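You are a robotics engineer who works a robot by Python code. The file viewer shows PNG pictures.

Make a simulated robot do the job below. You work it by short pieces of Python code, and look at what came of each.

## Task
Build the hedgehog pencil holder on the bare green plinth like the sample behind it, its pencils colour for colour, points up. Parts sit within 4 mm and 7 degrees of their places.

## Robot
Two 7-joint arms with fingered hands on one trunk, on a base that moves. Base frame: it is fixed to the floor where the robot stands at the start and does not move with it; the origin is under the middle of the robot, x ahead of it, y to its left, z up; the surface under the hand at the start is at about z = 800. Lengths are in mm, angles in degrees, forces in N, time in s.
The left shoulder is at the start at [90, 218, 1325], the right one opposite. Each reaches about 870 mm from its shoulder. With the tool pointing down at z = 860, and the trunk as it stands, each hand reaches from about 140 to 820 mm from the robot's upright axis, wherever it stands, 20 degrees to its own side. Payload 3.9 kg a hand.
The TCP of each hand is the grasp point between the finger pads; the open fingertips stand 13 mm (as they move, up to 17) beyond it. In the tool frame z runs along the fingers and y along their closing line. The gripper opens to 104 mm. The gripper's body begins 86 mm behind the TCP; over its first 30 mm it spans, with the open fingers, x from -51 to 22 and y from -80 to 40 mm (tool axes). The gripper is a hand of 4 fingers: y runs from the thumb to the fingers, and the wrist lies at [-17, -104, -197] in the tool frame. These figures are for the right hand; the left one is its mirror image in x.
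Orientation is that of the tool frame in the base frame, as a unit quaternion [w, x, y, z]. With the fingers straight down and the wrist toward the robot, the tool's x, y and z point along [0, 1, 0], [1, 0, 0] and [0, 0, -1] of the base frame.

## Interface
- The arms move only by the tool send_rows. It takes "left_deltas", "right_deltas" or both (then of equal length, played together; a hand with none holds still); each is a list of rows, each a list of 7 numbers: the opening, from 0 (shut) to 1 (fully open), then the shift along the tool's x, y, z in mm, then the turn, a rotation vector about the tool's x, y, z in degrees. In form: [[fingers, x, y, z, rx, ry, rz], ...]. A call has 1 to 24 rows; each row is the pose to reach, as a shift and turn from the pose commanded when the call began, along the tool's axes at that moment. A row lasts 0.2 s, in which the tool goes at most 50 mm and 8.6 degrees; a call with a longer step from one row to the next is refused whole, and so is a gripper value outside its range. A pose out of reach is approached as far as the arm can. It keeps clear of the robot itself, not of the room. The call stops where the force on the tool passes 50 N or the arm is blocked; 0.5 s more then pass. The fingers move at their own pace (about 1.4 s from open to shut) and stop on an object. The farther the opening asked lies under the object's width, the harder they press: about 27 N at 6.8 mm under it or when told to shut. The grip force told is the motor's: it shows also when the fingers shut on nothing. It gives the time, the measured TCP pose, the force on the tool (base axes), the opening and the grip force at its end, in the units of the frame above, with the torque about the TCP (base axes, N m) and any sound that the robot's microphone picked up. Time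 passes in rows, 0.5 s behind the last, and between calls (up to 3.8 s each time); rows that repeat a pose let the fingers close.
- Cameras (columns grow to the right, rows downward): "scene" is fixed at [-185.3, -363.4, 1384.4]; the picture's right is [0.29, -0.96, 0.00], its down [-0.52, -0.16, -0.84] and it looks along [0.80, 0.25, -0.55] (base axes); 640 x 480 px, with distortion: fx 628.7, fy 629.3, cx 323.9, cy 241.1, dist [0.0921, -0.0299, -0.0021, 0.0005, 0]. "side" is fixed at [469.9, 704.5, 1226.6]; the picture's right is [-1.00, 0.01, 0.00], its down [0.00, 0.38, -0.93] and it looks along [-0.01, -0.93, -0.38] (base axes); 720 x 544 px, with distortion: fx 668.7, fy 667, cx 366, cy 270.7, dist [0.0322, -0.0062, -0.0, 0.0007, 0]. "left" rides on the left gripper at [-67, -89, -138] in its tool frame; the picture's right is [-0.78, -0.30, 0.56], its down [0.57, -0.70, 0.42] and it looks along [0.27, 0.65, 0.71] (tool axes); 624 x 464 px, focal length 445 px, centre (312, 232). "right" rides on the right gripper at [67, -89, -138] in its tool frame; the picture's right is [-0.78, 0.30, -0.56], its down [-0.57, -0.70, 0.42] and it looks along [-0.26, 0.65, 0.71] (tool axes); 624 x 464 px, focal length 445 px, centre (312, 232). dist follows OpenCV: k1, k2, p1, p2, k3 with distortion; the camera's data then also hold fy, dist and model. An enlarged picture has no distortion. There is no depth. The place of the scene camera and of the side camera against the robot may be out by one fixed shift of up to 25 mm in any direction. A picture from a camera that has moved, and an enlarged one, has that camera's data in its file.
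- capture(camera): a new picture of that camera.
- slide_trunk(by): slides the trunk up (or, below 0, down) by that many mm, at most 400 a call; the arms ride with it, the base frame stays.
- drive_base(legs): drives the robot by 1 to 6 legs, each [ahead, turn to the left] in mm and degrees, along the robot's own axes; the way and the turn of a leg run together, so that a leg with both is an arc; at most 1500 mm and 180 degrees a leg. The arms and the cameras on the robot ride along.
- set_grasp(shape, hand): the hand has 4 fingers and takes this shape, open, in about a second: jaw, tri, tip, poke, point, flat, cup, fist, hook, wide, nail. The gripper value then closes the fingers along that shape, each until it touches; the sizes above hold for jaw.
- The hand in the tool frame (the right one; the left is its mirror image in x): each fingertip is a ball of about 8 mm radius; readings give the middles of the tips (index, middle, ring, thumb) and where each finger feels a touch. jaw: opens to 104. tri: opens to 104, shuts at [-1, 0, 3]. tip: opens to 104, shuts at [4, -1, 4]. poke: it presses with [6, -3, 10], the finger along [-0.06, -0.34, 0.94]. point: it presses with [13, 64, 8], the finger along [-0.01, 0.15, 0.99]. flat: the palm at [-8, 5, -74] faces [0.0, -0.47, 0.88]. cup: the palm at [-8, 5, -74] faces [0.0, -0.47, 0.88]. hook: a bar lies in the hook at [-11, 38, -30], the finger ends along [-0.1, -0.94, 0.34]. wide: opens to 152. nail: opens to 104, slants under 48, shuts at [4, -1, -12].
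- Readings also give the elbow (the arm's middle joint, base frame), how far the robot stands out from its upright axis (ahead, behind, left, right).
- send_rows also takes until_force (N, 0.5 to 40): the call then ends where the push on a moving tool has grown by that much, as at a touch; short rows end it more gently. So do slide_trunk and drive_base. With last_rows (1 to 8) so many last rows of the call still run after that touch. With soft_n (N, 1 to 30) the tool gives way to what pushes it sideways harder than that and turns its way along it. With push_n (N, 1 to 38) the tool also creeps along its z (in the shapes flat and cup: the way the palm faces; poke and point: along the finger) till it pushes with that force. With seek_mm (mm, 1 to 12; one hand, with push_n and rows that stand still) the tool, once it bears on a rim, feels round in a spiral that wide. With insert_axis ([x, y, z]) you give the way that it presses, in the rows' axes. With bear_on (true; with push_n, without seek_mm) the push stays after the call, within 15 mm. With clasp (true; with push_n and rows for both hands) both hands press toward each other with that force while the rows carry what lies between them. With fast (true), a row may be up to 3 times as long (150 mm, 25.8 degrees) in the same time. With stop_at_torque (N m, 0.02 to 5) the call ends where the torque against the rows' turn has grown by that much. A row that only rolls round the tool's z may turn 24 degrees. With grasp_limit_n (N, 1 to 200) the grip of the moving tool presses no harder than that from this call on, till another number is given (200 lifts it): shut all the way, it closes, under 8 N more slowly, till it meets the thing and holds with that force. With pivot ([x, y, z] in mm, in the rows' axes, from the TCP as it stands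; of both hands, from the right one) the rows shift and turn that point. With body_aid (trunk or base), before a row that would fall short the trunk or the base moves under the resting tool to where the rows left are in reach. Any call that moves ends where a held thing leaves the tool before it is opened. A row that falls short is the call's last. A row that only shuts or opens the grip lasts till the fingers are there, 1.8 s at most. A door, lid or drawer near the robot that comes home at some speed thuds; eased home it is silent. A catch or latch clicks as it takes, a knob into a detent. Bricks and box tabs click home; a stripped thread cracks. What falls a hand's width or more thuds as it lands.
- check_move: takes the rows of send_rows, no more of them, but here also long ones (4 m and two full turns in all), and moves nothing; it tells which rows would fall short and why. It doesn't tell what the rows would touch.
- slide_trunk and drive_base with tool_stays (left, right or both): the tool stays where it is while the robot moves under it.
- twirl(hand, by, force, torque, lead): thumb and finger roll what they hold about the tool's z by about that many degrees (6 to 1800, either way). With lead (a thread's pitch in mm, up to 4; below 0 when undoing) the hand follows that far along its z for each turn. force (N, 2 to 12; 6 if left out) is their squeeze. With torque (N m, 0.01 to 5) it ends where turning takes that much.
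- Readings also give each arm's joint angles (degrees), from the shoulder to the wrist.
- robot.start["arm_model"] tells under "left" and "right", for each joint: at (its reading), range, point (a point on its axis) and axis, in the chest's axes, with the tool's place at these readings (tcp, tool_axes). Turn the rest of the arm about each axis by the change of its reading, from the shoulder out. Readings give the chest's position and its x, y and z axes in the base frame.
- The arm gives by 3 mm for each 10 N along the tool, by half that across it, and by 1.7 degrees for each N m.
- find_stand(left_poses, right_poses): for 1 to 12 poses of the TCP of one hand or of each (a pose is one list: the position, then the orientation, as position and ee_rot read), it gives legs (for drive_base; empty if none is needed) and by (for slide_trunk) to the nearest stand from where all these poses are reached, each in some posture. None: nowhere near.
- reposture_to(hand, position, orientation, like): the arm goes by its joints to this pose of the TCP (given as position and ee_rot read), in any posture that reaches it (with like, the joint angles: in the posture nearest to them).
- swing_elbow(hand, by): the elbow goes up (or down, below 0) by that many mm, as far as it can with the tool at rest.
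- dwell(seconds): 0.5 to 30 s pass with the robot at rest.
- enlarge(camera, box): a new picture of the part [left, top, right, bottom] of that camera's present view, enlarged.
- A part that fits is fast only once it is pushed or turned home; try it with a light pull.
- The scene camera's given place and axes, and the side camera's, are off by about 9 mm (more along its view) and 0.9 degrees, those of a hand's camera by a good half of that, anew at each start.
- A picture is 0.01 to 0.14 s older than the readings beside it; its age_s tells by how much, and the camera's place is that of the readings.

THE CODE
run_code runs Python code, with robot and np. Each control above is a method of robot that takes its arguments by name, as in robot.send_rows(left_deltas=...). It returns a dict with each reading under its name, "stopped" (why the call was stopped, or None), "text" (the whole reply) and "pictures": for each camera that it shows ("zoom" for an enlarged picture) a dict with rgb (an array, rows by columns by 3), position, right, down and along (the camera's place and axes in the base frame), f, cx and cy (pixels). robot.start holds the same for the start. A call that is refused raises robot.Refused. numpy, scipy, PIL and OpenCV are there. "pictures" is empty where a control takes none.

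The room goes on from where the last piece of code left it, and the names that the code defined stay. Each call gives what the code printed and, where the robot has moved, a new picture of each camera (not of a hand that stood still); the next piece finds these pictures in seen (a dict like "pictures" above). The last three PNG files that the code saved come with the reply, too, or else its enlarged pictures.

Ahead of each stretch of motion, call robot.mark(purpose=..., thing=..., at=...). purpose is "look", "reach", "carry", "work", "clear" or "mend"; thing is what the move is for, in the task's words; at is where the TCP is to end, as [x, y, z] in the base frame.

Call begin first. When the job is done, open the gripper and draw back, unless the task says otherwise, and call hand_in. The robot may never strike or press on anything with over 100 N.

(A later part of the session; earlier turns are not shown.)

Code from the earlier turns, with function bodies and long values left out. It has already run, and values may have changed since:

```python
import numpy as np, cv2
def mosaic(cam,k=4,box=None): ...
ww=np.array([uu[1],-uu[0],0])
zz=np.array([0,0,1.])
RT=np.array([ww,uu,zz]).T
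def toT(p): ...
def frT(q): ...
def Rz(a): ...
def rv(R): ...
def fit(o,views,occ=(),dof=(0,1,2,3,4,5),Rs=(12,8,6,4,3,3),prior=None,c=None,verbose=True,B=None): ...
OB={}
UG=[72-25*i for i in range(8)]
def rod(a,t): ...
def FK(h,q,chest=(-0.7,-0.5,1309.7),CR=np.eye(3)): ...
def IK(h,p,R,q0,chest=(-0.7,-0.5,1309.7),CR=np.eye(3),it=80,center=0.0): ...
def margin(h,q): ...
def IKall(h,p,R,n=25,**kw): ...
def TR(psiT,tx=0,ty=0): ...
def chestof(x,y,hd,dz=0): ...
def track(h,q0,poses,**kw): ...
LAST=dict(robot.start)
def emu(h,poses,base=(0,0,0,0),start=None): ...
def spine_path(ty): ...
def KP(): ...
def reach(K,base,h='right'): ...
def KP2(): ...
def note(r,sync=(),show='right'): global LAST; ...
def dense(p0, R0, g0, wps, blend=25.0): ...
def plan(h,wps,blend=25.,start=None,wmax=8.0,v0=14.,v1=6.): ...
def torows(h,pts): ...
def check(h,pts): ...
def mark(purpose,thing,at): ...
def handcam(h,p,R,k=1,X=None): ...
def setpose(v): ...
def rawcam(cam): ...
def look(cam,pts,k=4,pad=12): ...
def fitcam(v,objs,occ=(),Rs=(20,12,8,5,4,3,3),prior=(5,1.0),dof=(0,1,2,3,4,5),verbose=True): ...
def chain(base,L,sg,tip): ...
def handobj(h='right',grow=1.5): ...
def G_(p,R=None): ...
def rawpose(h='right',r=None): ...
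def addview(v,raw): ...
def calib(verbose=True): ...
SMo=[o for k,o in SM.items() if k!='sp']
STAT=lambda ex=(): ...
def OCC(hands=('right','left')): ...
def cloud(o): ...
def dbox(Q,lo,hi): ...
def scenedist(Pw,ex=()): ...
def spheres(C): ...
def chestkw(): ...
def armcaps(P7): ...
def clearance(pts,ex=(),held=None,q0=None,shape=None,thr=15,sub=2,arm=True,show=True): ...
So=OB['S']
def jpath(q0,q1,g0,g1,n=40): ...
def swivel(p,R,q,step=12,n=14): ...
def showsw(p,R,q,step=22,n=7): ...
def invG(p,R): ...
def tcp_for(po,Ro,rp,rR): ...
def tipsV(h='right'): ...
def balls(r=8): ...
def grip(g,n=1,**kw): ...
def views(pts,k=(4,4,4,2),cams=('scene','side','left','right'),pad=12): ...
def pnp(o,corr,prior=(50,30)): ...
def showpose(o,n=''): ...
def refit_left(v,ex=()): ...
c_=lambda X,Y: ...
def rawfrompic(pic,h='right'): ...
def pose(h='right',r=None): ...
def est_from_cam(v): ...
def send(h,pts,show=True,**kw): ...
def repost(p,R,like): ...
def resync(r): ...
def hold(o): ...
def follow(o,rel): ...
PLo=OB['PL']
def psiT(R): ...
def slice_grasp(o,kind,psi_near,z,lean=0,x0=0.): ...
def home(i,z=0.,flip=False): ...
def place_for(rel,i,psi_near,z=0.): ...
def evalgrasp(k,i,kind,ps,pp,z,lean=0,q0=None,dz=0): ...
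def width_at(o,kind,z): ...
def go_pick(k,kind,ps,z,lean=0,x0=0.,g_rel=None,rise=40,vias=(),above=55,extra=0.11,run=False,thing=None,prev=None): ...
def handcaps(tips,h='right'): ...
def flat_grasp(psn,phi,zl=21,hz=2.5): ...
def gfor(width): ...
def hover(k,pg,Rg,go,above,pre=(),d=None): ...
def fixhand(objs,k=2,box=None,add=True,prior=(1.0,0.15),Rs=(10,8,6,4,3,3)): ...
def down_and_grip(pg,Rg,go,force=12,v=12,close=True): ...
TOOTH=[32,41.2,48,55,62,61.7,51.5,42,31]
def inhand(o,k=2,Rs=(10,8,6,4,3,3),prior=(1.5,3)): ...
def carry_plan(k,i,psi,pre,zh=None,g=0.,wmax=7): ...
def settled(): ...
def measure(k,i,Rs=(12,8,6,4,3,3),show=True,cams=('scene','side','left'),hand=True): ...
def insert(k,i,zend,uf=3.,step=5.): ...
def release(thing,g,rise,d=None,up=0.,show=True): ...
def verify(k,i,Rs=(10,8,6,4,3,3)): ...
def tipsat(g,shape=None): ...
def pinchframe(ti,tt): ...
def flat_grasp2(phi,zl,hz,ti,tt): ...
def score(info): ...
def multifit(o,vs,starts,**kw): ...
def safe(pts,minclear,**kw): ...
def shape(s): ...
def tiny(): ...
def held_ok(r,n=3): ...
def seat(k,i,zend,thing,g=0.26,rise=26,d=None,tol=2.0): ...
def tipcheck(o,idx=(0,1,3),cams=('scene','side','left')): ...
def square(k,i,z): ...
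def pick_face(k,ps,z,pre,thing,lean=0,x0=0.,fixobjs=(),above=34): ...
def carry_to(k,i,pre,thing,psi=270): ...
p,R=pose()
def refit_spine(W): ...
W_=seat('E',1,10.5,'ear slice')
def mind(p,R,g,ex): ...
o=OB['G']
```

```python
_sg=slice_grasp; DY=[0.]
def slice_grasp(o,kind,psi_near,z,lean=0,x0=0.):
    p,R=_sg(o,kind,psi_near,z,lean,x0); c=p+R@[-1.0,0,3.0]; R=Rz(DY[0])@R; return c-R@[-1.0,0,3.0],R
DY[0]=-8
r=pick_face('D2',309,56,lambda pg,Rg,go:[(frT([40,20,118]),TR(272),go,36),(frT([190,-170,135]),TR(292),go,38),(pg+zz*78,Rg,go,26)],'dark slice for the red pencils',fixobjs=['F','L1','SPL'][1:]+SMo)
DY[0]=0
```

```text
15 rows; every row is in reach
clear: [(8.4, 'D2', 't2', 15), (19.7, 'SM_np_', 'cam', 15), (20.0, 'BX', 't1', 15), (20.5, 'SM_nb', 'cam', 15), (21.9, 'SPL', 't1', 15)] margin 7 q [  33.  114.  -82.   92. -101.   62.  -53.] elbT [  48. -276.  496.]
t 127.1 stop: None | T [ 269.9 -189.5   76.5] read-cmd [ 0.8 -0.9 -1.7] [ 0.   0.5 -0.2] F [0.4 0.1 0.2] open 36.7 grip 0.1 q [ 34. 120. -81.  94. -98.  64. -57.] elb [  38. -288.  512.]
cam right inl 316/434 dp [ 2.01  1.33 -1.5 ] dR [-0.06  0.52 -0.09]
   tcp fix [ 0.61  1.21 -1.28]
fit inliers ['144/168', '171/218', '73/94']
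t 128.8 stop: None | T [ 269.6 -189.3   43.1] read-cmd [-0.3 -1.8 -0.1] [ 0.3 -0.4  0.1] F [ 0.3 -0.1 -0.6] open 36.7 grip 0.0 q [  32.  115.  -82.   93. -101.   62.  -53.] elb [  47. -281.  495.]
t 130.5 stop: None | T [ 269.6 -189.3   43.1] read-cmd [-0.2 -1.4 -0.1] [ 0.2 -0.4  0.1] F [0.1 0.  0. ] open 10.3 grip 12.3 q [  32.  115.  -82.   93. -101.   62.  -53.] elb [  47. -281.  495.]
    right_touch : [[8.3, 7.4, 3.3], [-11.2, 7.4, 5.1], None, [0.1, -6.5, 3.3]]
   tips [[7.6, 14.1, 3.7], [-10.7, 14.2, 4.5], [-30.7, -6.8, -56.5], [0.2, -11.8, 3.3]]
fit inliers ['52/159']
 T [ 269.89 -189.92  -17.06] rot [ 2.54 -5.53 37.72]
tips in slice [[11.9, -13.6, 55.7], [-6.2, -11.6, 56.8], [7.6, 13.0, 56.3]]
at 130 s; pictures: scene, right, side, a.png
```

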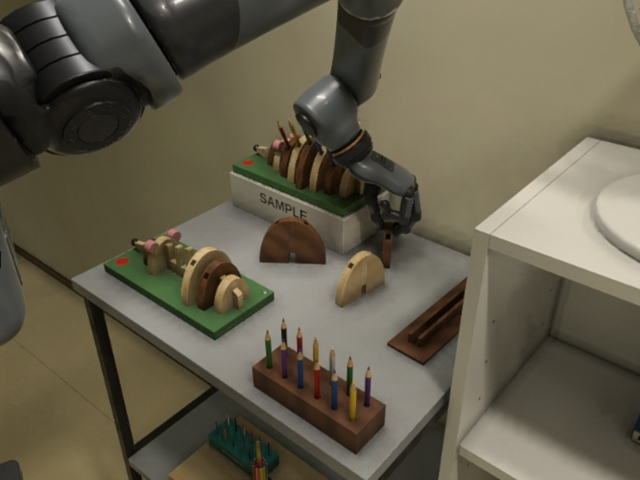

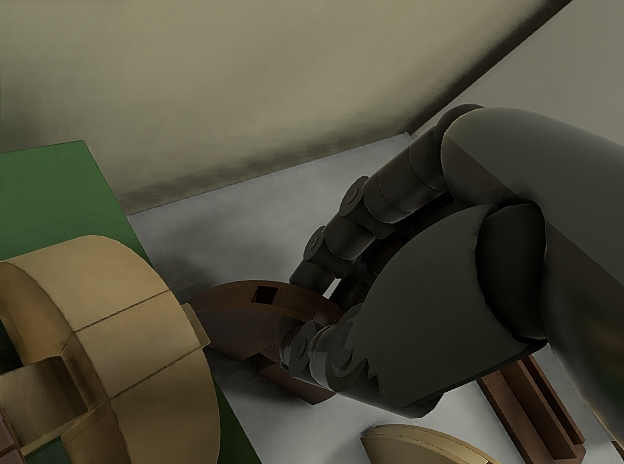

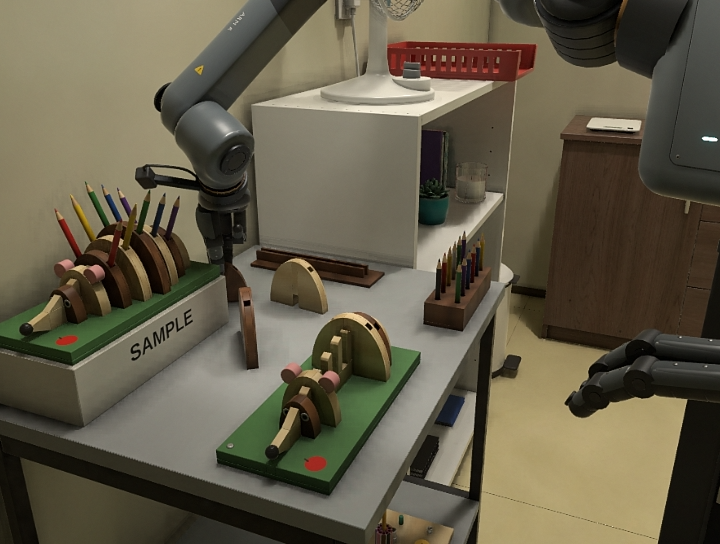

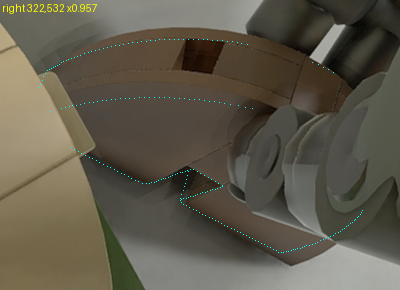

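```python
o=OB['D2']; o.R=RT@Rz(31.3); o.p=frT([269.3,-190.5,-15.6])
v=setpose(mosaic('right',2,[60,170,460,464])); W_=views([o.W([x,0,z]) for x in(-40,40) for z in(0,62)],cams=('scene','left'))
multifit(o,[v]+list(W_.values()),[((0,dy,0),(0,0,0)) for dy in(-1.5,0,1.5)],c=np.array([0,0,56.]),prior=(2,3),Rs=(10,8,6,4,3,3)); showpose(o)
p,R=pose()
W_=carry_to('D2',2,lambda ph,Rh:[(p+zz*45,R,16),(p+zz*100-ww*8,R,28),(frT([130,-70,162]),TR(280),38),(ph+zz*22+ww*6,Rh,30)],'dark slice for the red pencils')
```

```text
multifit ['108/167', '148/165', '46/168']
 T [ 268.45 -190.9   -16.86] rot [ 0.36  1.17 32.2 ]
17 rows; flip False every row is in reach
clear: [(9.0, 'S', 'HELD', 13), (12.5, 'E', 'HELD', 13), (18.8, 'SPL', 'HELD', 3), (21.7, 'SM_s7', 'HELD', 3)] margin 4 q [ 46.  88. -61. 111. -85. 110.  14.] elbT [  84. -183.  411.]
t 134.3 stop: None | T [  0.   22.7 120.6] read-cmd [-1.5 -2.  -1.9] [-0.1 -0.6  0. ] F [-0.   0.1 -0.7] open 10.0 grip 12.0 q [ 49.  88. -65. 112. -85. 108.  14.] elb [  85. -183.  416.]
    right_touch : [[7.5, 6.8, 3.8], [-10.5, 7.9, 3.1], None, [-0.3, -6.0, 2.9]]
fit inliers ['172/196', '189/211', '162/189']
fixed cams: pos [-1.32  1.62 60.93] rot [ 1.34 -0.91  0.09]
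cam right inl 949/1280 dp [-3.45  0.14  0.51] dR [ 0.11 -0.67  0.03]
fit inliers ['172/196', '183/211', '164/186', '164/187']
all cams: pos [-1.36  1.65 60.94] rot [ 1.44 -0.91  0.02] tcp fix [-1.8  0.4 -0.4]
at 134 s; pictures: scene, right, side, a.png
```

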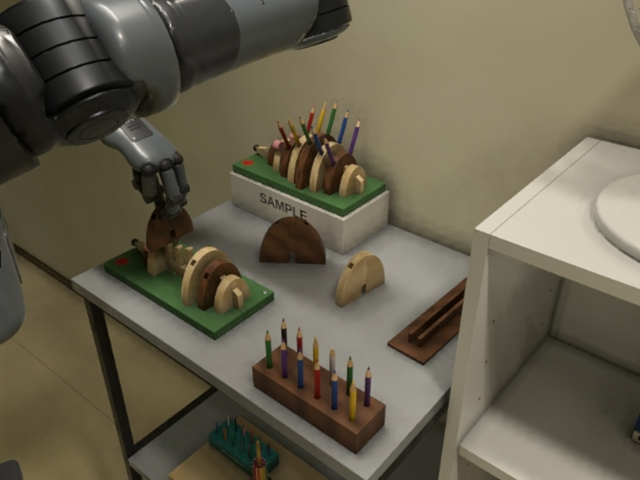

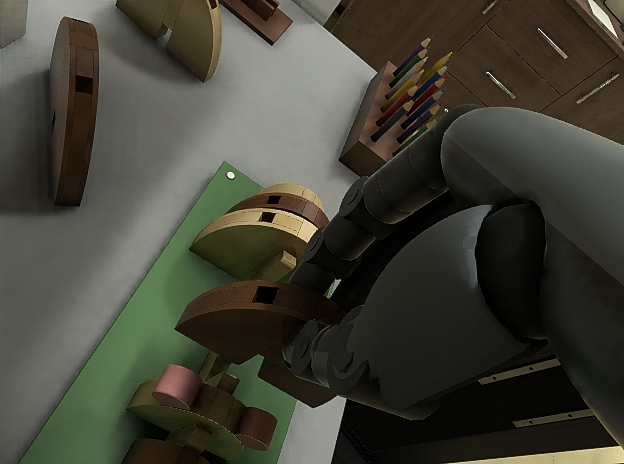

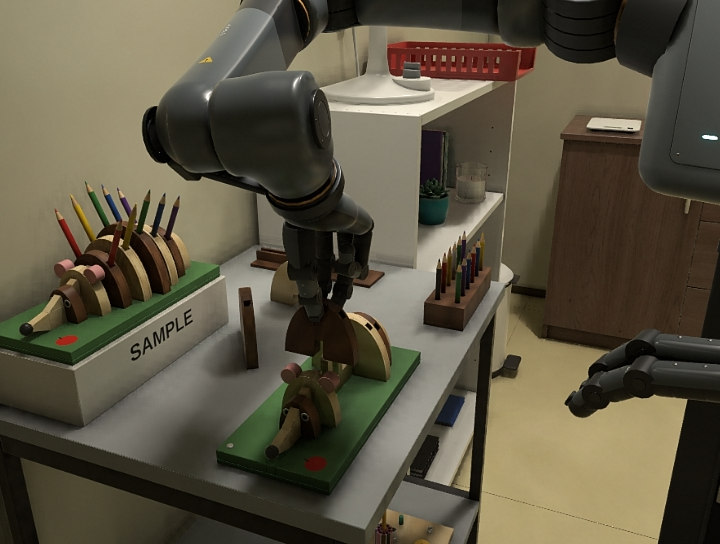

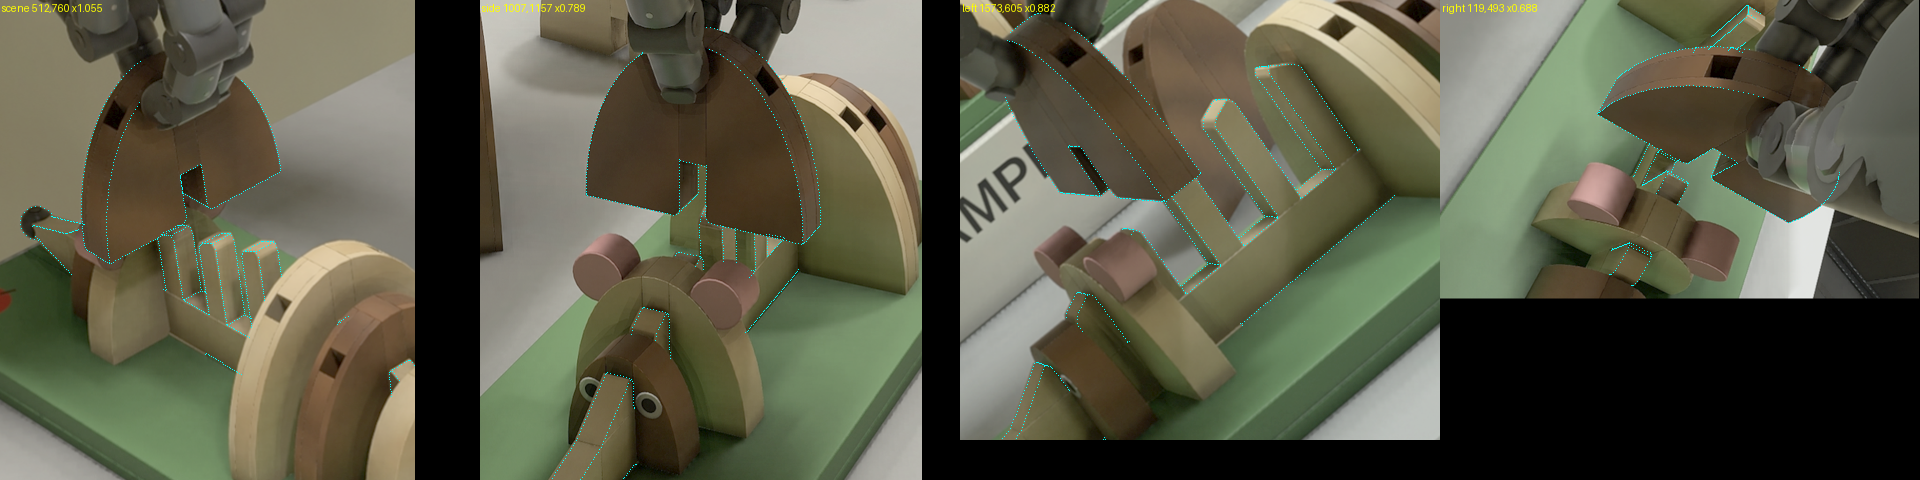

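```python
refit_spine(W_)
W_=seat('D2',2,8.5,'dark slice')
o=OB['D2']; q=So.L(o.p)-[0,UG[2],0]
if W_ is not None and abs(q[2])<1:
    r=pick_face('L1',262,66.5,lambda pg,Rg,go:[(frT([30,0,122]),TR(270),go,34),(frT([145,-205,128]),Rg,go,36)],'light slice for the yellow pencils',fixobjs=['G','CR'][:1])
```

```text
spine [-0.03 -0.09  0.43] [ 0.01 -0.13  0.01]
t 137.4 stop: None | T [ 0.7 23.1 67.3] read-cmd [ 1.9 -2.1 -1.8] [-0.   0.6  0.2] F [0.  0.2 0.2] open 10.0 grip 11.8 q [ 46.  83. -68. 106. -89. 105.  13.] elb [  84. -171.  391.]
    right_touch : [[7.4, 7.9, 4.9], [-11.2, 6.7, 3.0], None, [1.0, -7.0, 3.2]]
   slice z [ 0.1 21.7  8. ]
fit inliers ['114/134', '103/113', '113/126']
fixed cams: pos [-0.15 -0.29  7.92] rot [ 0.01  0.71 -1.08]
t 139.5 stop: None | T [ 0.7 23.  93.2] read-cmd [-0.6 -1.8 -0.8] [-0.   0.5  0.3] F [-0.6  0.2  0.4] open 25.7 grip 0.1 q [ 48.  85. -66. 108. -87. 107.  13.] elb [  83. -174.  400.]
fit inliers ['154/170', '128/138', '134/158']
fixed cams: pos [-0.27 -0.45 -0.04] rot [0.06 0.46 1.49]
11 rows; every row is in reach
clear: [(8.9, 'L1', 't2', 11)] margin 8 q [ 31. 121. -84. 103. -82.  73. -23.] elbT [  31. -289.  517.]
t 142.1 stop: None | T [ 158.6 -220.8   87.7] read-cmd [ 0.7 -1.4 -0.2] [-0.1  0.5  0.3] F [0.6 0.6 0.5] open 35.1 grip 0.1 q [ 33. 126. -84. 105. -81.  76. -26.] elb [  17. -301.  534.]
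cam right inl 212/239 dp [ 3.43 -0.69 -0.42] dR [0.01 0.44 0.02]
   tcp fix [ 2.41 -0.68  0.17]
fit inliers ['209/235', '256/279', '248/294']
t 143.9 stop: None | T [ 158.4 -220.2   53.7] read-cmd [-0.8  0.7 -1.5] [-0.1 -0.2  0.2] F [0.1 0.5 0. ] open 35.1 grip 0.1 q [ 31. 120. -84. 104. -83.  73. -23.] elb [  32. -292.  515.]
t 145.4 stop: None | T [ 158.4 -220.2   53.7] read-cmd [-0.7  0.7 -1.5] [-0.1 -0.1  0.2] F [0.1 0.2 0.1] open 8.8 grip 11.6 q [ 31. 120. -84. 104. -83.  73. -23.] elb [  32. -292.  515.]
    right_touch : [[6.4, 4.4, 3.8], [-10.9, 3.5, 3.9], None, [0.3, -10.4, 3.4]]
   tips [[7.8, 9.6, 4.1], [-10.8, 10.1, 3.8], [-29.8, -7.6, -55.3], [-0.1, -16.7, 2.4]]
fit inliers ['78/223']
 T [ 157.69 -217.76  -14.93] rot [ 1.12 -0.34 -9.75]
tips in slice [[9.5, -10.3, 64.7], [-9.1, -11.4, 65.1], [0.8, 15.7, 65.9]]
at 145 s; pictures: scene, right, side, a.png
```

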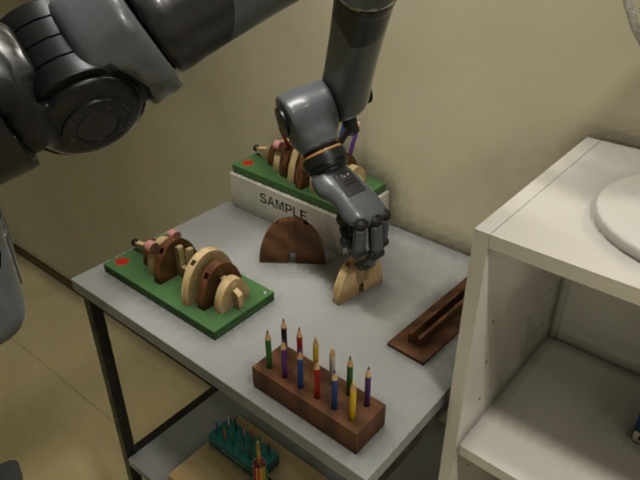

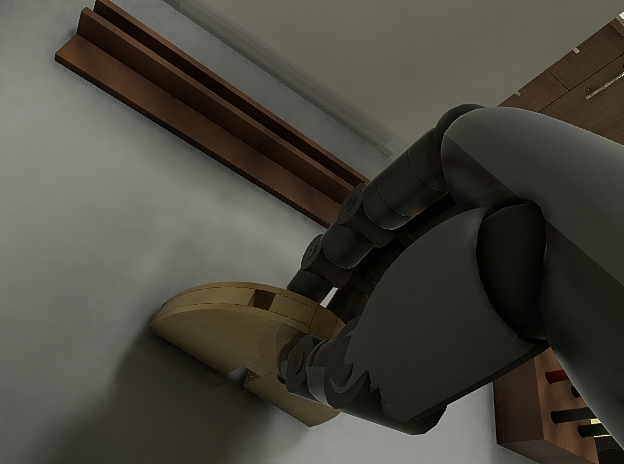

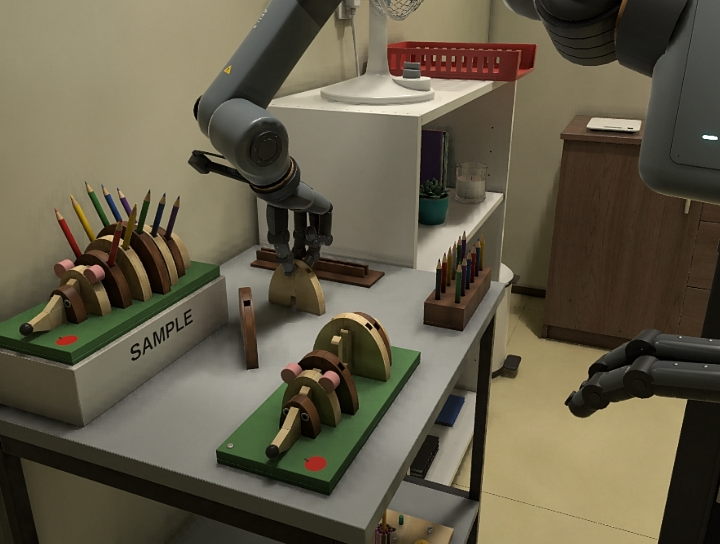

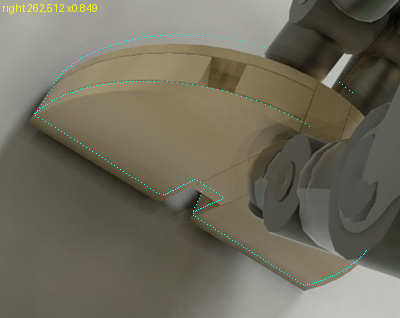

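```python
def inhand_face(o):
    tv=pose()[0]+np.array(LAST['right_fingertips'])[[0,1,3]]@pose()[1].T; q=o.L(tv)
    a=np.degrees(np.arctan2(q[0,1]-q[1,1],q[0,0]-q[1,0])); a=(a+90)%180-90; c=np.array([0,0,q[:,2].mean()]); cw=o.W(c); o.R=o.R@Rz(a); o.p=cw-o.R@c
    q=o.L(tv); o.p=o.p+o.R[:,1]*((q[0,1]+q[1,1])/4+q[2,1]/2)
    v=setpose(mosaic('right',2,[60,170,460,464])); multifit(o,[v],[((0,dy,0),(0,0,0)) for dy in(-1,0,1)],c=c,prior=(1.5,3),Rs=(10,8,6,4,3,3)); return v
inhand=lambda o,**k: inhand_face(o)
o=OB['L1']; inhand(o); showpose(o); p,R=pose()
W_=carry_to('L1',3,lambda ph,Rh:[(p+zz*45,R,18),(frT([140,-200,160]),R,32),(frT([40,-40,168]),Rh,36),(ph+zz*18,Rh,22)],'light slice for the yellow pencils')
```

```text
multifit ['202/230']
 T [ 158.05 -215.72  -14.88] rot [ 0.6  -0.04 -9.17]
15 rows; flip False every row is in reach
clear: [(8.8, 'S', 'HELD', 11), (12.4, 'D2', 'HELD', 11), (24.7, 'L2', 'HELD', 8)] margin 6 q [ 44.  95. -58. 117. -83. 108.  11.] elbT [  78. -212.  435.]
t 148.9 stop: None | T [  0.2  -6.3 135.6] read-cmd [-1.2 -0.1 -3.9] [ 0.1 -0.4  0.1] F [ 1.   0.2 -0.3] open 7.1 grip 11.8 q [ 46.  96. -61. 118. -83. 107.  11.] elb [  78. -209.  432.]
    right_touch : [[7.6, 3.5, 3.4], [-11.2, 5.0, 2.7], None, [-1.3, -10.1, 3.2]]
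fit inliers ['208/232', '233/268', '213/238']
fixed cams: pos [-3.85  0.87 64.98] rot [1.03 1.68 3.24]
cam right inl 845/1140 dp [-2.73  0.07 -0.63] dR [ 0.3  -0.4  -0.07]
fit inliers ['212/232', '226/268', '193/235', '210/228']
all cams: pos [-3.9   0.95 65.  ] rot [1.24 1.68 3.23] tcp fix [-1.9  0.9 -1.5]
at 149 s; pictures: scene, right, side, a.png
```

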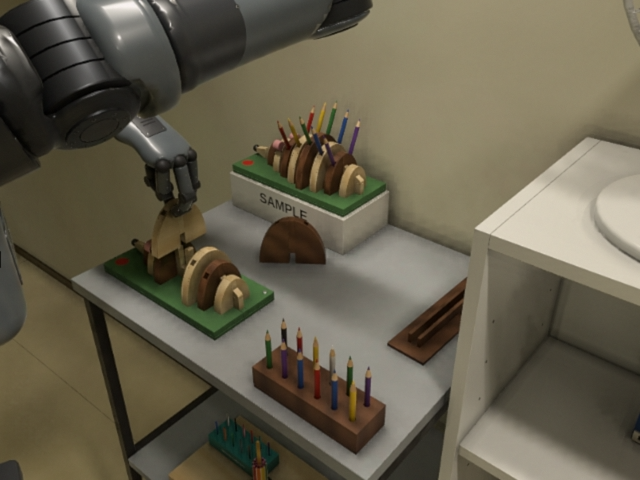

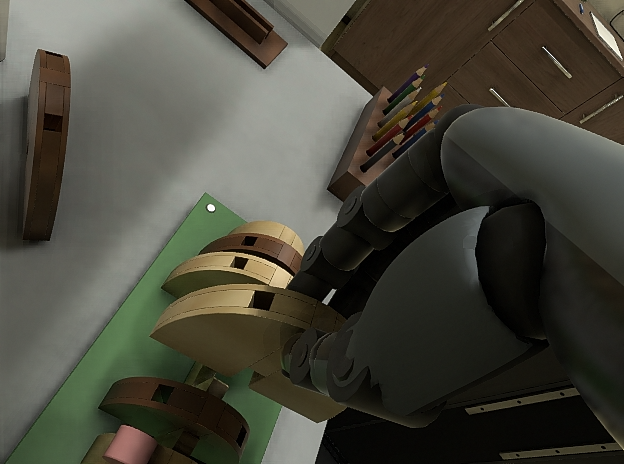

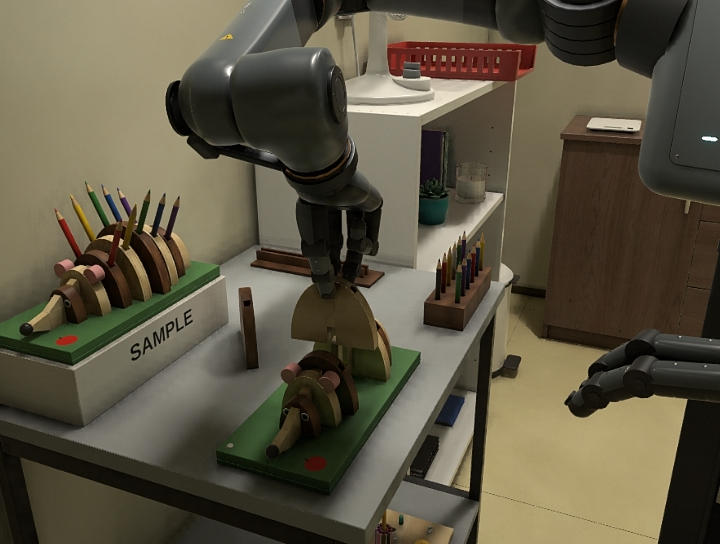

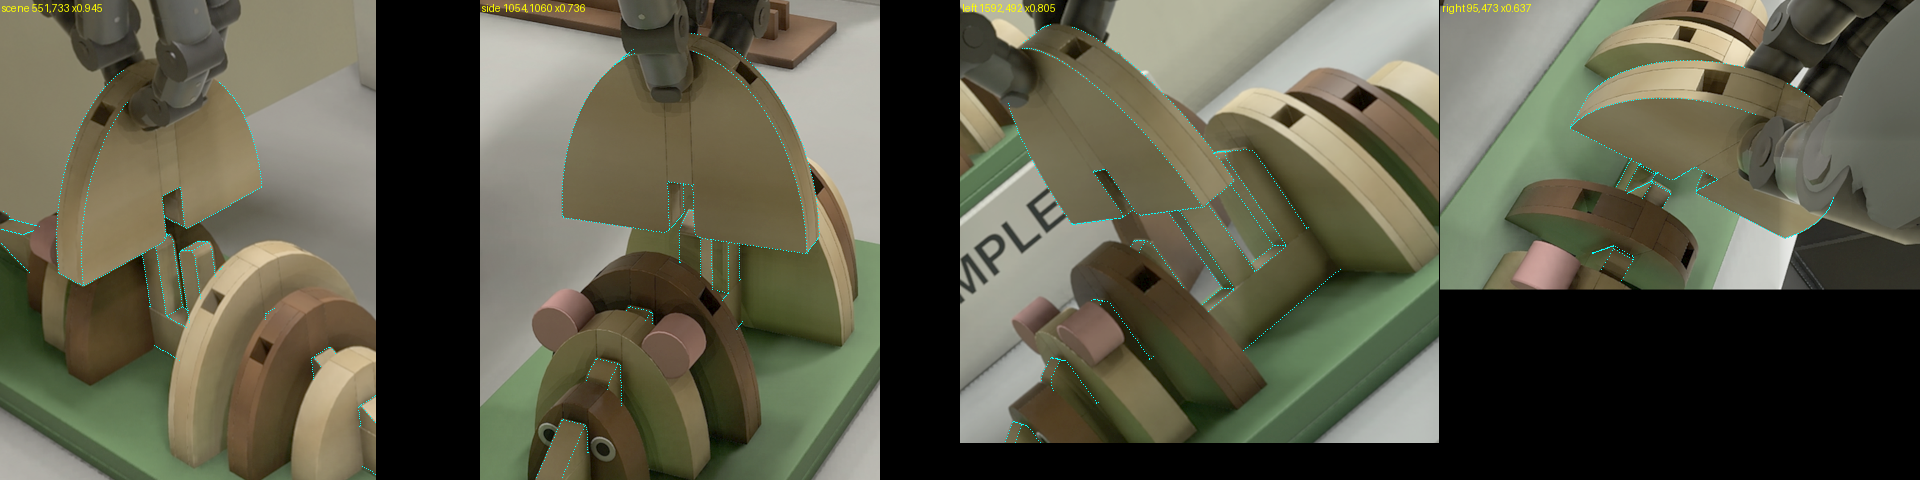

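```python
refit_spine(W_)
W_=seat('L1',3,7.5,'light slice')
o=OB['L1']; q=So.L(o.p)-[0,UG[3],0]
if W_ is not None and abs(q[2])<1:
    o=OB['G']; pg,Rg=slice_grasp(o,'face',216,76,8,-2); go=0.36
    pts=hover('G',pg,Rg,go,34,pre=[(frT([25,-15,128]),TR(258,0,2),go,36),(pg+zz*66-ww*14,Rg,go,32)])
```

```text
spine [ 0.09 -0.53  0.47] [ 0.04 -0.14  0.05]
t 152.0 stop: None | T [ 0.4 -5.6 76.5] read-cmd [ 0.1 -1.   0.6] [-0.6  0.4  0.3] F [-0.1 -0.7  0. ] open 7.1 grip 12.1 q [ 42.  89. -64. 112. -88. 104.  15.] elb [  80. -193.  401.]
    right_touch : [[6.6, 4.0, 3.2], [-11.6, 4.1, 3.3], None, [-0.2, -10.4, 2.4]]
   slice z [-0.1 -3.2  7.3]
fit inliers ['130/142', '143/159', '136/144']
fixed cams: pos [-0.24 -0.38  8.11] rot [-0.61  0.73 -1.21]
t 154.1 stop: None | T [  0.5  -5.6 102.5] read-cmd [ 1.7 -1.3 -0.8] [-0.5  0.3  0.3] F [0.3 0.1 0.3] open 27.4 grip 0.2 q [ 43.  91. -63. 114. -86. 106.  15.] elb [  81. -202.  417.]
fit inliers ['161/182', '178/190', '152/178']
fixed cams: pos [-0.14  0.29 -0.06] rot [-0.02  0.29 -0.21]
12 rows; every row is in reach
clear: [(8.9, 'G', 't2', 12), (14.4, 'SM_nb', 'cam', 12), (15.8, 'SM_ny', 'wrist', 12), (17.2, 'SM_ng', 'brk', 12)] margin 10 q [ 33. 100. -69.  82. -66.  93.  20.] elbT [  74. -239.  435.]
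at 154 s; pictures: scene, right, side, a.png
```

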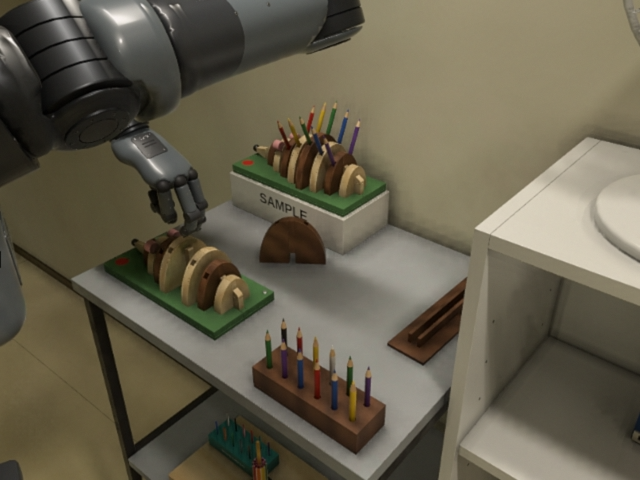

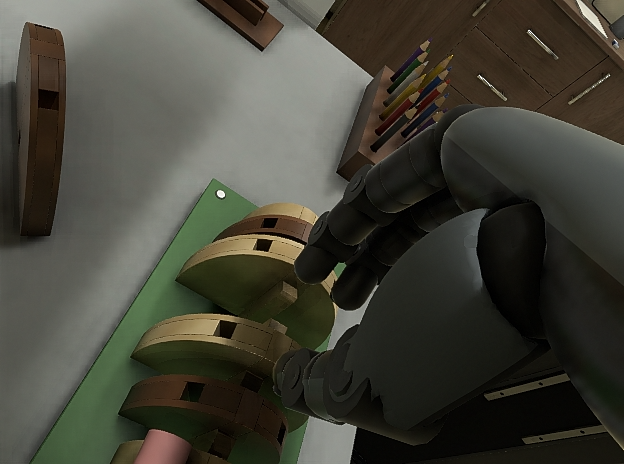

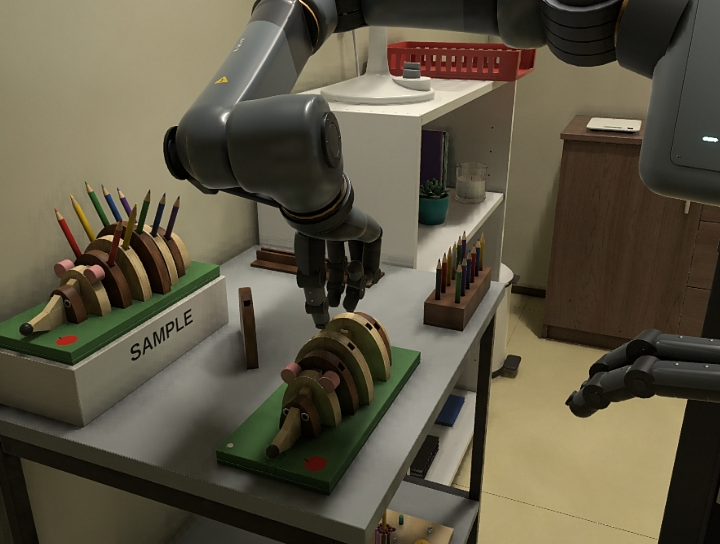

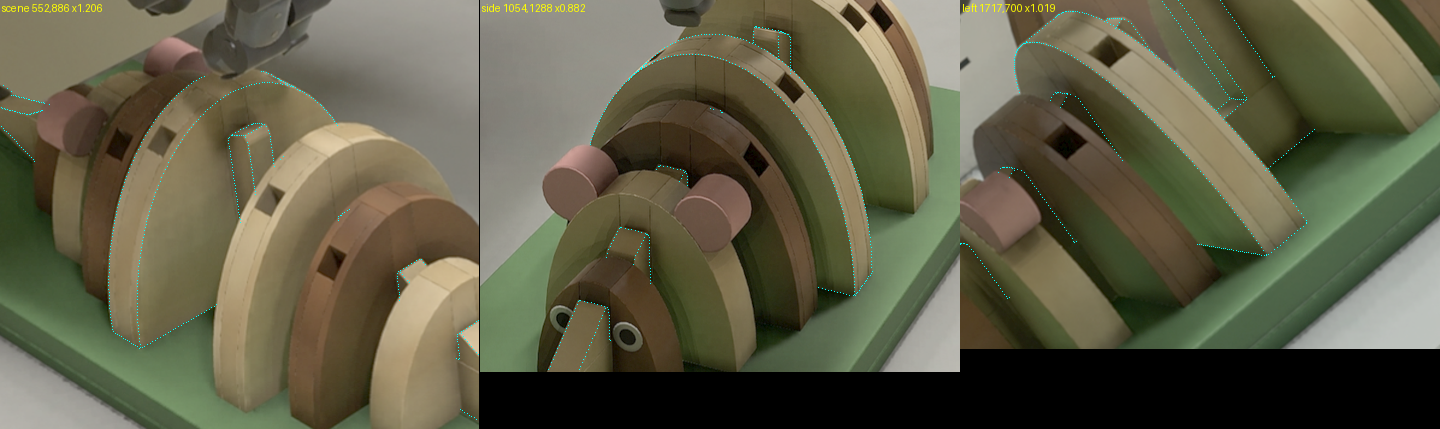

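```python
import inspect
print(toT(pose()[0]), OB['G'].p if hasattr(OB['G'],'p') else None)
```

```text
[  0.52  -5.64 102.47] [637.05 -68.67 800.34]
at 154 s; pictures: none, as the robot has not moved
```

```python
print({k:toT(OB[k].p).round(0).tolist() for k in OB})
r=pick_face('G',216,76,lambda pg,Rg,go:[(frT([25,-15,128]),TR(258,0,2),go,36),(pg+zz*66-ww*14,Rg,go,32)],'big dark slice for the green pencils',lean=8,x0=-2,fixobjs=SMo)
```

```text
{'G': [155.0, -81.0, -16.0], 'L1': [-0.0, -3.0, 1.0], 'L2': [0.0, -53.0, 1.0], 'D1': [-0.0, -78.0, 1.0], 'D2': [-0.0, 22.0, 1.0], 'E': [-0.0, 47.0, 1.0], 'T': [0.0, -103.0, 1.0], 'F': [-1.0, 72.0, 1.0], 'S': [0.0, -0.0, 1.0], 'PL': [-0.0, 0.0, 0.0], 'SPL': [286.0, 0.0, 70.0], 'CR': [195.0, -354.0, 0.0], 'SH': [0.0, 0.0, 0.0], 'BX': [286.0, 0.0, 70.0], 'BL': [0.0, 0.0, 0.0], 'n0': [-72.0, -250.0, -9.0], 'n1': [-72.0, -276.0, -9.0], 'n2': [-72.0, -303.0, -9.0], 'n3': [-72.0, -329.0, -9.0], 'n4': [-72.0, -354.0, -9.0], 'n5': [-71.0, -380.0, -9.0], 'f0': [-45.0, -250.0, -9.0], 'f1': [-43.0, -276.0, -9.0], 'f2': [-43.0, -302.0, -10.0], 'f3': [-44.0, -328.0, -9.0], 'f4': [-42.0, -353.0, -9.0], 'f5': [-43.0, -380.0, -10.0]}
12 rows; every row is in reach
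clear: [(8.9, 'G', 't2', 12), (14.4, 'SM_nb', 'cam', 12), (15.8, 'SM_ny', 'wrist', 12), (17.2, 'SM_ng', 'brk', 12)] margin 10 q [ 33. 100. -69.  82. -66.  93.  20.] elbT [  74. -239.  435.]
t 157.0 stop: None | T [155.1 -79.7  97.4] read-cmd [ 1.9 -0.5 -0.4] [-0.2  0.1 -0.2] F [-1.1 -0.4  0.3] open 37.4 grip 0.0 q [ 33. 104. -66.  85. -65.  97.  20.] elb [  68. -245.  452.]
cam right inl 258/301 dp [1.68 0.7  0.84] dR [-0.18  0.1   0.06]
   tcp fix [1.45 0.15 1.06]
fit inliers ['215/238', '324/357', '269/309']
t 158.8 stop: None | T [154.5 -79.6  63.4] read-cmd [-0.1 -1.  -0.5] [-0.2  0.1 -0. ] F [-0.2 -0.1  0.2] open 37.4 grip 0.1 q [ 31. 100. -67.  83. -66.  94.  20.] elb [  74. -241.  433.]
t 160.7 stop: None | T [154.5 -79.6  63.4] read-cmd [-0.5 -1.2 -0.5] [-0.2 -0.  -0. ] F [ 0.1 -0.1  0.2] open 9.9 grip 12.1 q [ 31. 100. -67.  83. -66.  94.  20.] elb [  74. -241.  433.]
    right_touch : [[8.3, 6.3, 3.7], [-10.4, 5.1, 3.8], None, [0.2, -9.8, 2.0]]
   tips [[8.3, 11.7, 3.5], [-10.5, 10.9, 3.6], [-30.6, -7.7, -59.1], [-0.2, -14.9, 2.3]]
multifit ['222/247']
 T [157.37 -79.51 -15.65] rot [  1.06  -0.51 -54.43]
tips in slice [[7.2, -12.4, 77.0], [-11.4, -11.9, 74.2], [-1.7, 14.0, 76.4]]
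at 161 s; pictures: scene, right, side, a.png
```

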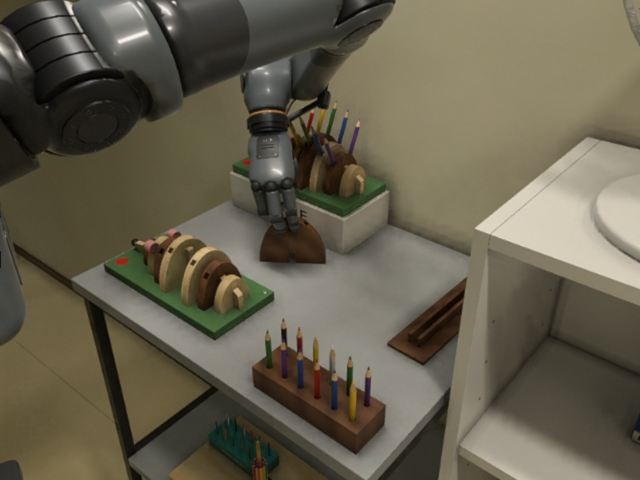

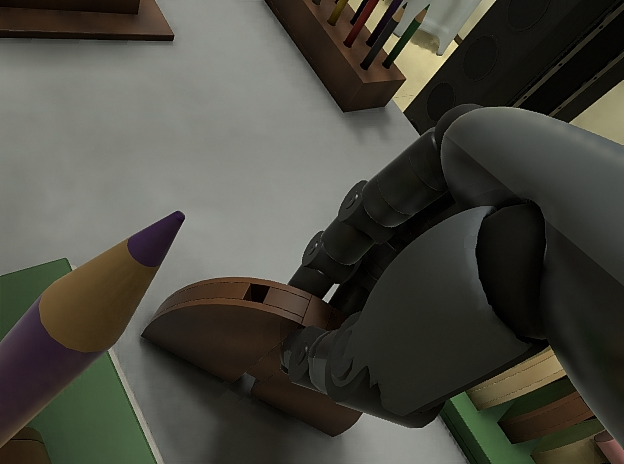

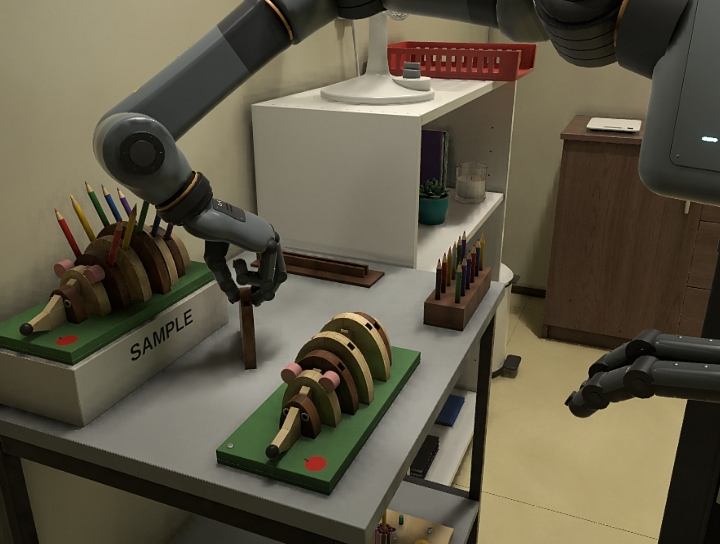

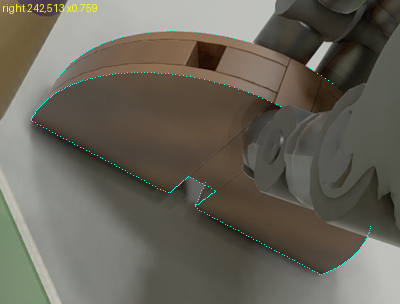

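```python
p,R=pose()
preG=lambda ph,Rh:[(p+zz*10-ww*2,R,14),(p+zz*45-ww*22,R,26),(frT([75,-50,166]),TR(240,0,4),36),(ph+zz*16+ww*8,Rh,24)]
pts,rel,flip=carry_plan('G',4,270,preG,zh=80)
print([toT(p_).round(0).tolist() for p_,_,_ in pts])
tiny()
```

```text
17 rows; flip False every row is in reach
clear: [(13.7, 'L2', 'HELD', 13), (14.1, 'L1', 'HELD', 13), (17.9, 'S', 'HELD', 13)] margin 4 q [ 43.  99. -55. 125. -85. 111.  18.] elbT [  75. -225.  450.]
[[152.0, -80.0, 74.0], [142.0, -80.0, 91.0], [129.0, -77.0, 111.0], [115.0, -71.0, 125.0], [102.0, -64.0, 139.0], [89.0, -57.0, 152.0], [77.0, -51.0, 162.0], [69.0, -48.0, 166.0], [61.0, -46.0, 168.0], [52.0, -43.0, 169.0], [44.0, -41.0, 170.0], [36.0, -38.0, 171.0], [28.0, -36.0, 172.0], [20.0, -33.0, 173.0], [12.0, -31.0, 175.0], [3.0, -29.0, 169.0], [-2.0, -29.0, 159.0]]
at 161 s; pictures: scene, side, a.png
```

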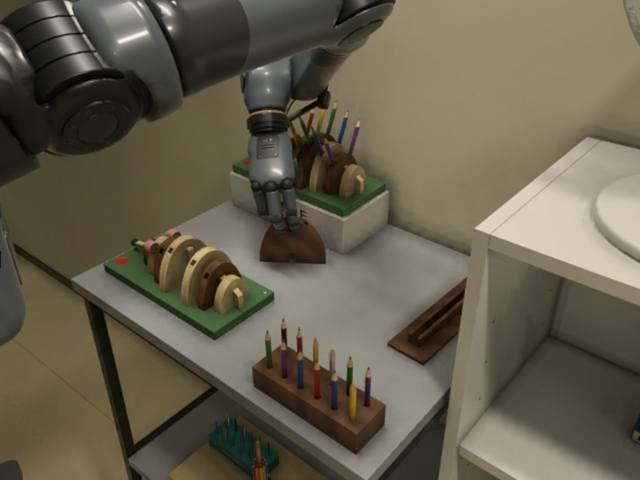

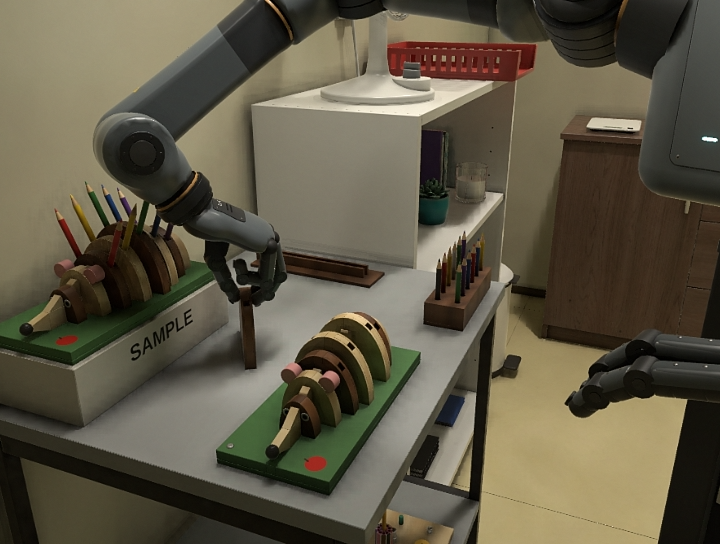

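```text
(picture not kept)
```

```python
clearance([(p_,R_,gfor(14)) for p_,R_,g in [pose()+(0,)]+pts[:4]],ex=('G',),thr=30)
mark('carry','big dark slice for the green pencils',place_for(rel,4,270,8)[0]); r=send('right',pts); follow(OB['G'],rel)
if not r['stopped']: W_=measure('G',4)
```

```text
clear: [(14.3, 'SM_nb', 'cam', 0), (15.7, 'SM_ny', 'wrist', 0), (17.1, 'SM_ng', 'brk', 0), (23.6, 'SM_np_', 'cam', 0), (25.8, 'SM_nr', 'wrist', 0)] margin 18 q [ 34. 108. -64.  96. -65.  97.  21.] elbT [  61. -257.  474.]
t 164.5 stop: None | T [ -2.2 -29.2 159.3] read-cmd [-0.9 -0.7 -0.3] [-0.2 -0.2 -0.1] F [ 0.9  0.  -1.2] open 9.9 grip 11.8 q [ 44.  99. -57. 125. -85. 110.  19.] elb [  75. -224.  451.]
    right_touch : [[8.1, 4.7, 4.3], [-10.9, 4.4, 3.1], None, [-0.1, -9.5, 3.0]]
fit inliers ['243/267', '267/307', '184/277']
fixed cams: pos [-3.02  1.12 80.79] rot [0.16 0.93 0.39]
cam right inl 711/886 dp [-2.38  1.19  1.75] dR [-0.03 -0.15  0.05]
fit inliers ['252/266', '261/301', '198/267', '224/253']
all cams: pos [-3.01  1.05 80.79] rot [0.08 0.89 0.45] tcp fix [-1.9  1.1  1.7]
at 165 s; pictures: scene, right, side, a.png
```

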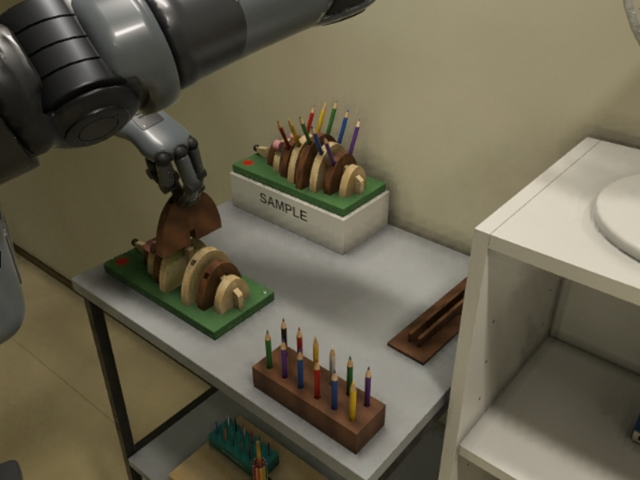

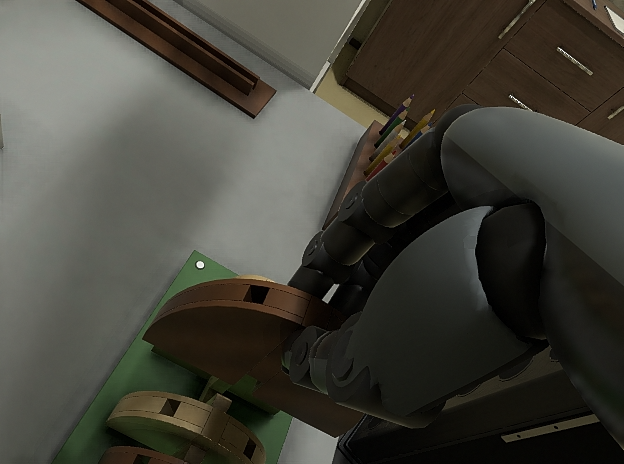

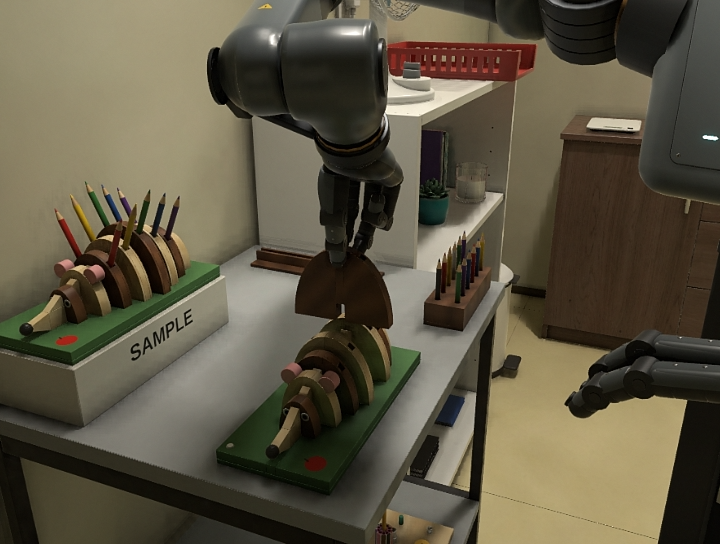

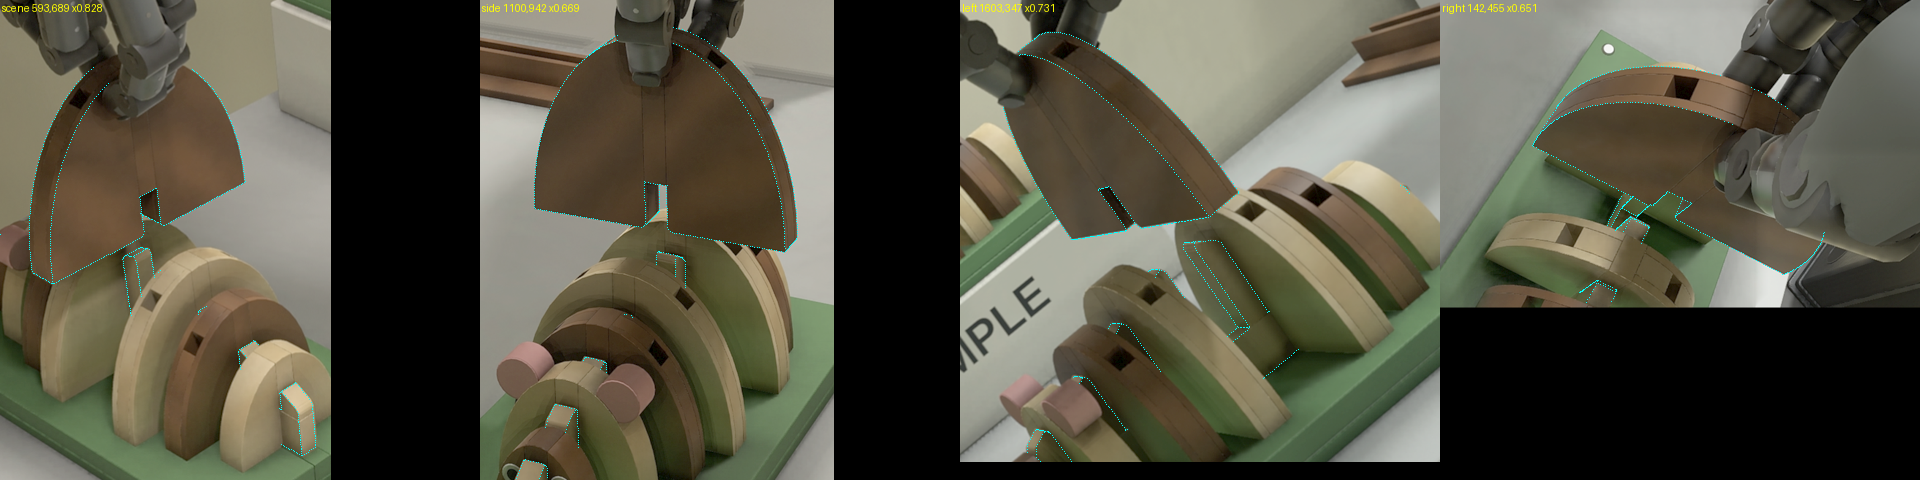

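```python
refit_spine(W_); print(TOOTH)
o=OB['G']; rel=hold(o)
for z in (6,8.5,11):
    ph,Rh,f=place_for(rel,4,270,z); print(z); clearance([(ph,Rh,gfor(14)),(ph,Rh,0.26)],ex=('G',),thr=12)
tiny()
```

```text
spine [ 0.19 -0.52  0.58] [ 0.09 -0.25  0.13]
[32, 41.2, 48, 55, 62, 61.7, 51.5, 42, 31]
6
clear: [(2.7, 'L1', 't2', 1), (3.1, 'L2', 'm2', 1)] margin 10 q [ 40.  91. -62. 120. -94. 105.  22.] elbT [  83. -205.  411.]
8.5
clear: [(5.2, 'L1', 't2', 1), (5.5, 'L2', 'm2', 1)] margin 9 q [ 40.  91. -62. 121. -94. 106.  22.] elbT [  83. -205.  412.]
11
clear: [(7.7, 'L1', 't2', 1), (7.9, 'L2', 'm2', 1)] margin 9 q [ 40.  92. -62. 121. -94. 106.  22.] elbT [  82. -206.  414.]
at 165 s; pictures: a.png
```

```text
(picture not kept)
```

```python
W_=seat('G',4,7.0,'big dark slice for the green pencils')
```

```text
t 168.6 stop: None | T [ -2.  -29.2  86.7] read-cmd [-0.2 -1.6 -1.6] [0.1 0.3 0.3] F [ 1.2  0.8 -1.4] open 9.4 grip 11.9 q [ 39.  92. -62. 120. -94. 105.  21.] elb [  82. -205.  414.]
    right_touch : [[7.5, 5.0, 3.6], [-11.7, 4.8, 2.5], None, [0.1, -9.6, 2.9]]
   slice z [ -0.2 -28.3   6.4]
fit inliers ['150/156', '183/193', '135/152']
fixed cams: pos [-0.58 -0.    5.8 ] rot [-0.37  0.3   0.8 ]
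t 170.5 stop: None | T [ -2.  -29.3 112.6] read-cmd [-0.7 -2.1 -2.5] [-0.   0.1  0.2] F [-0.2  0.3  0.1] open 27.1 grip 0.1 q [ 40.  94. -60. 122. -91. 107.  20.] elb [  82. -214.  426.]
fit inliers ['175/196', '200/218', '165/189']
fixed cams: pos [-0.65  0.66 -0.15] rot [0.18 0.58 1.12]
at 171 s; pictures: scene, right, side, a.png
```

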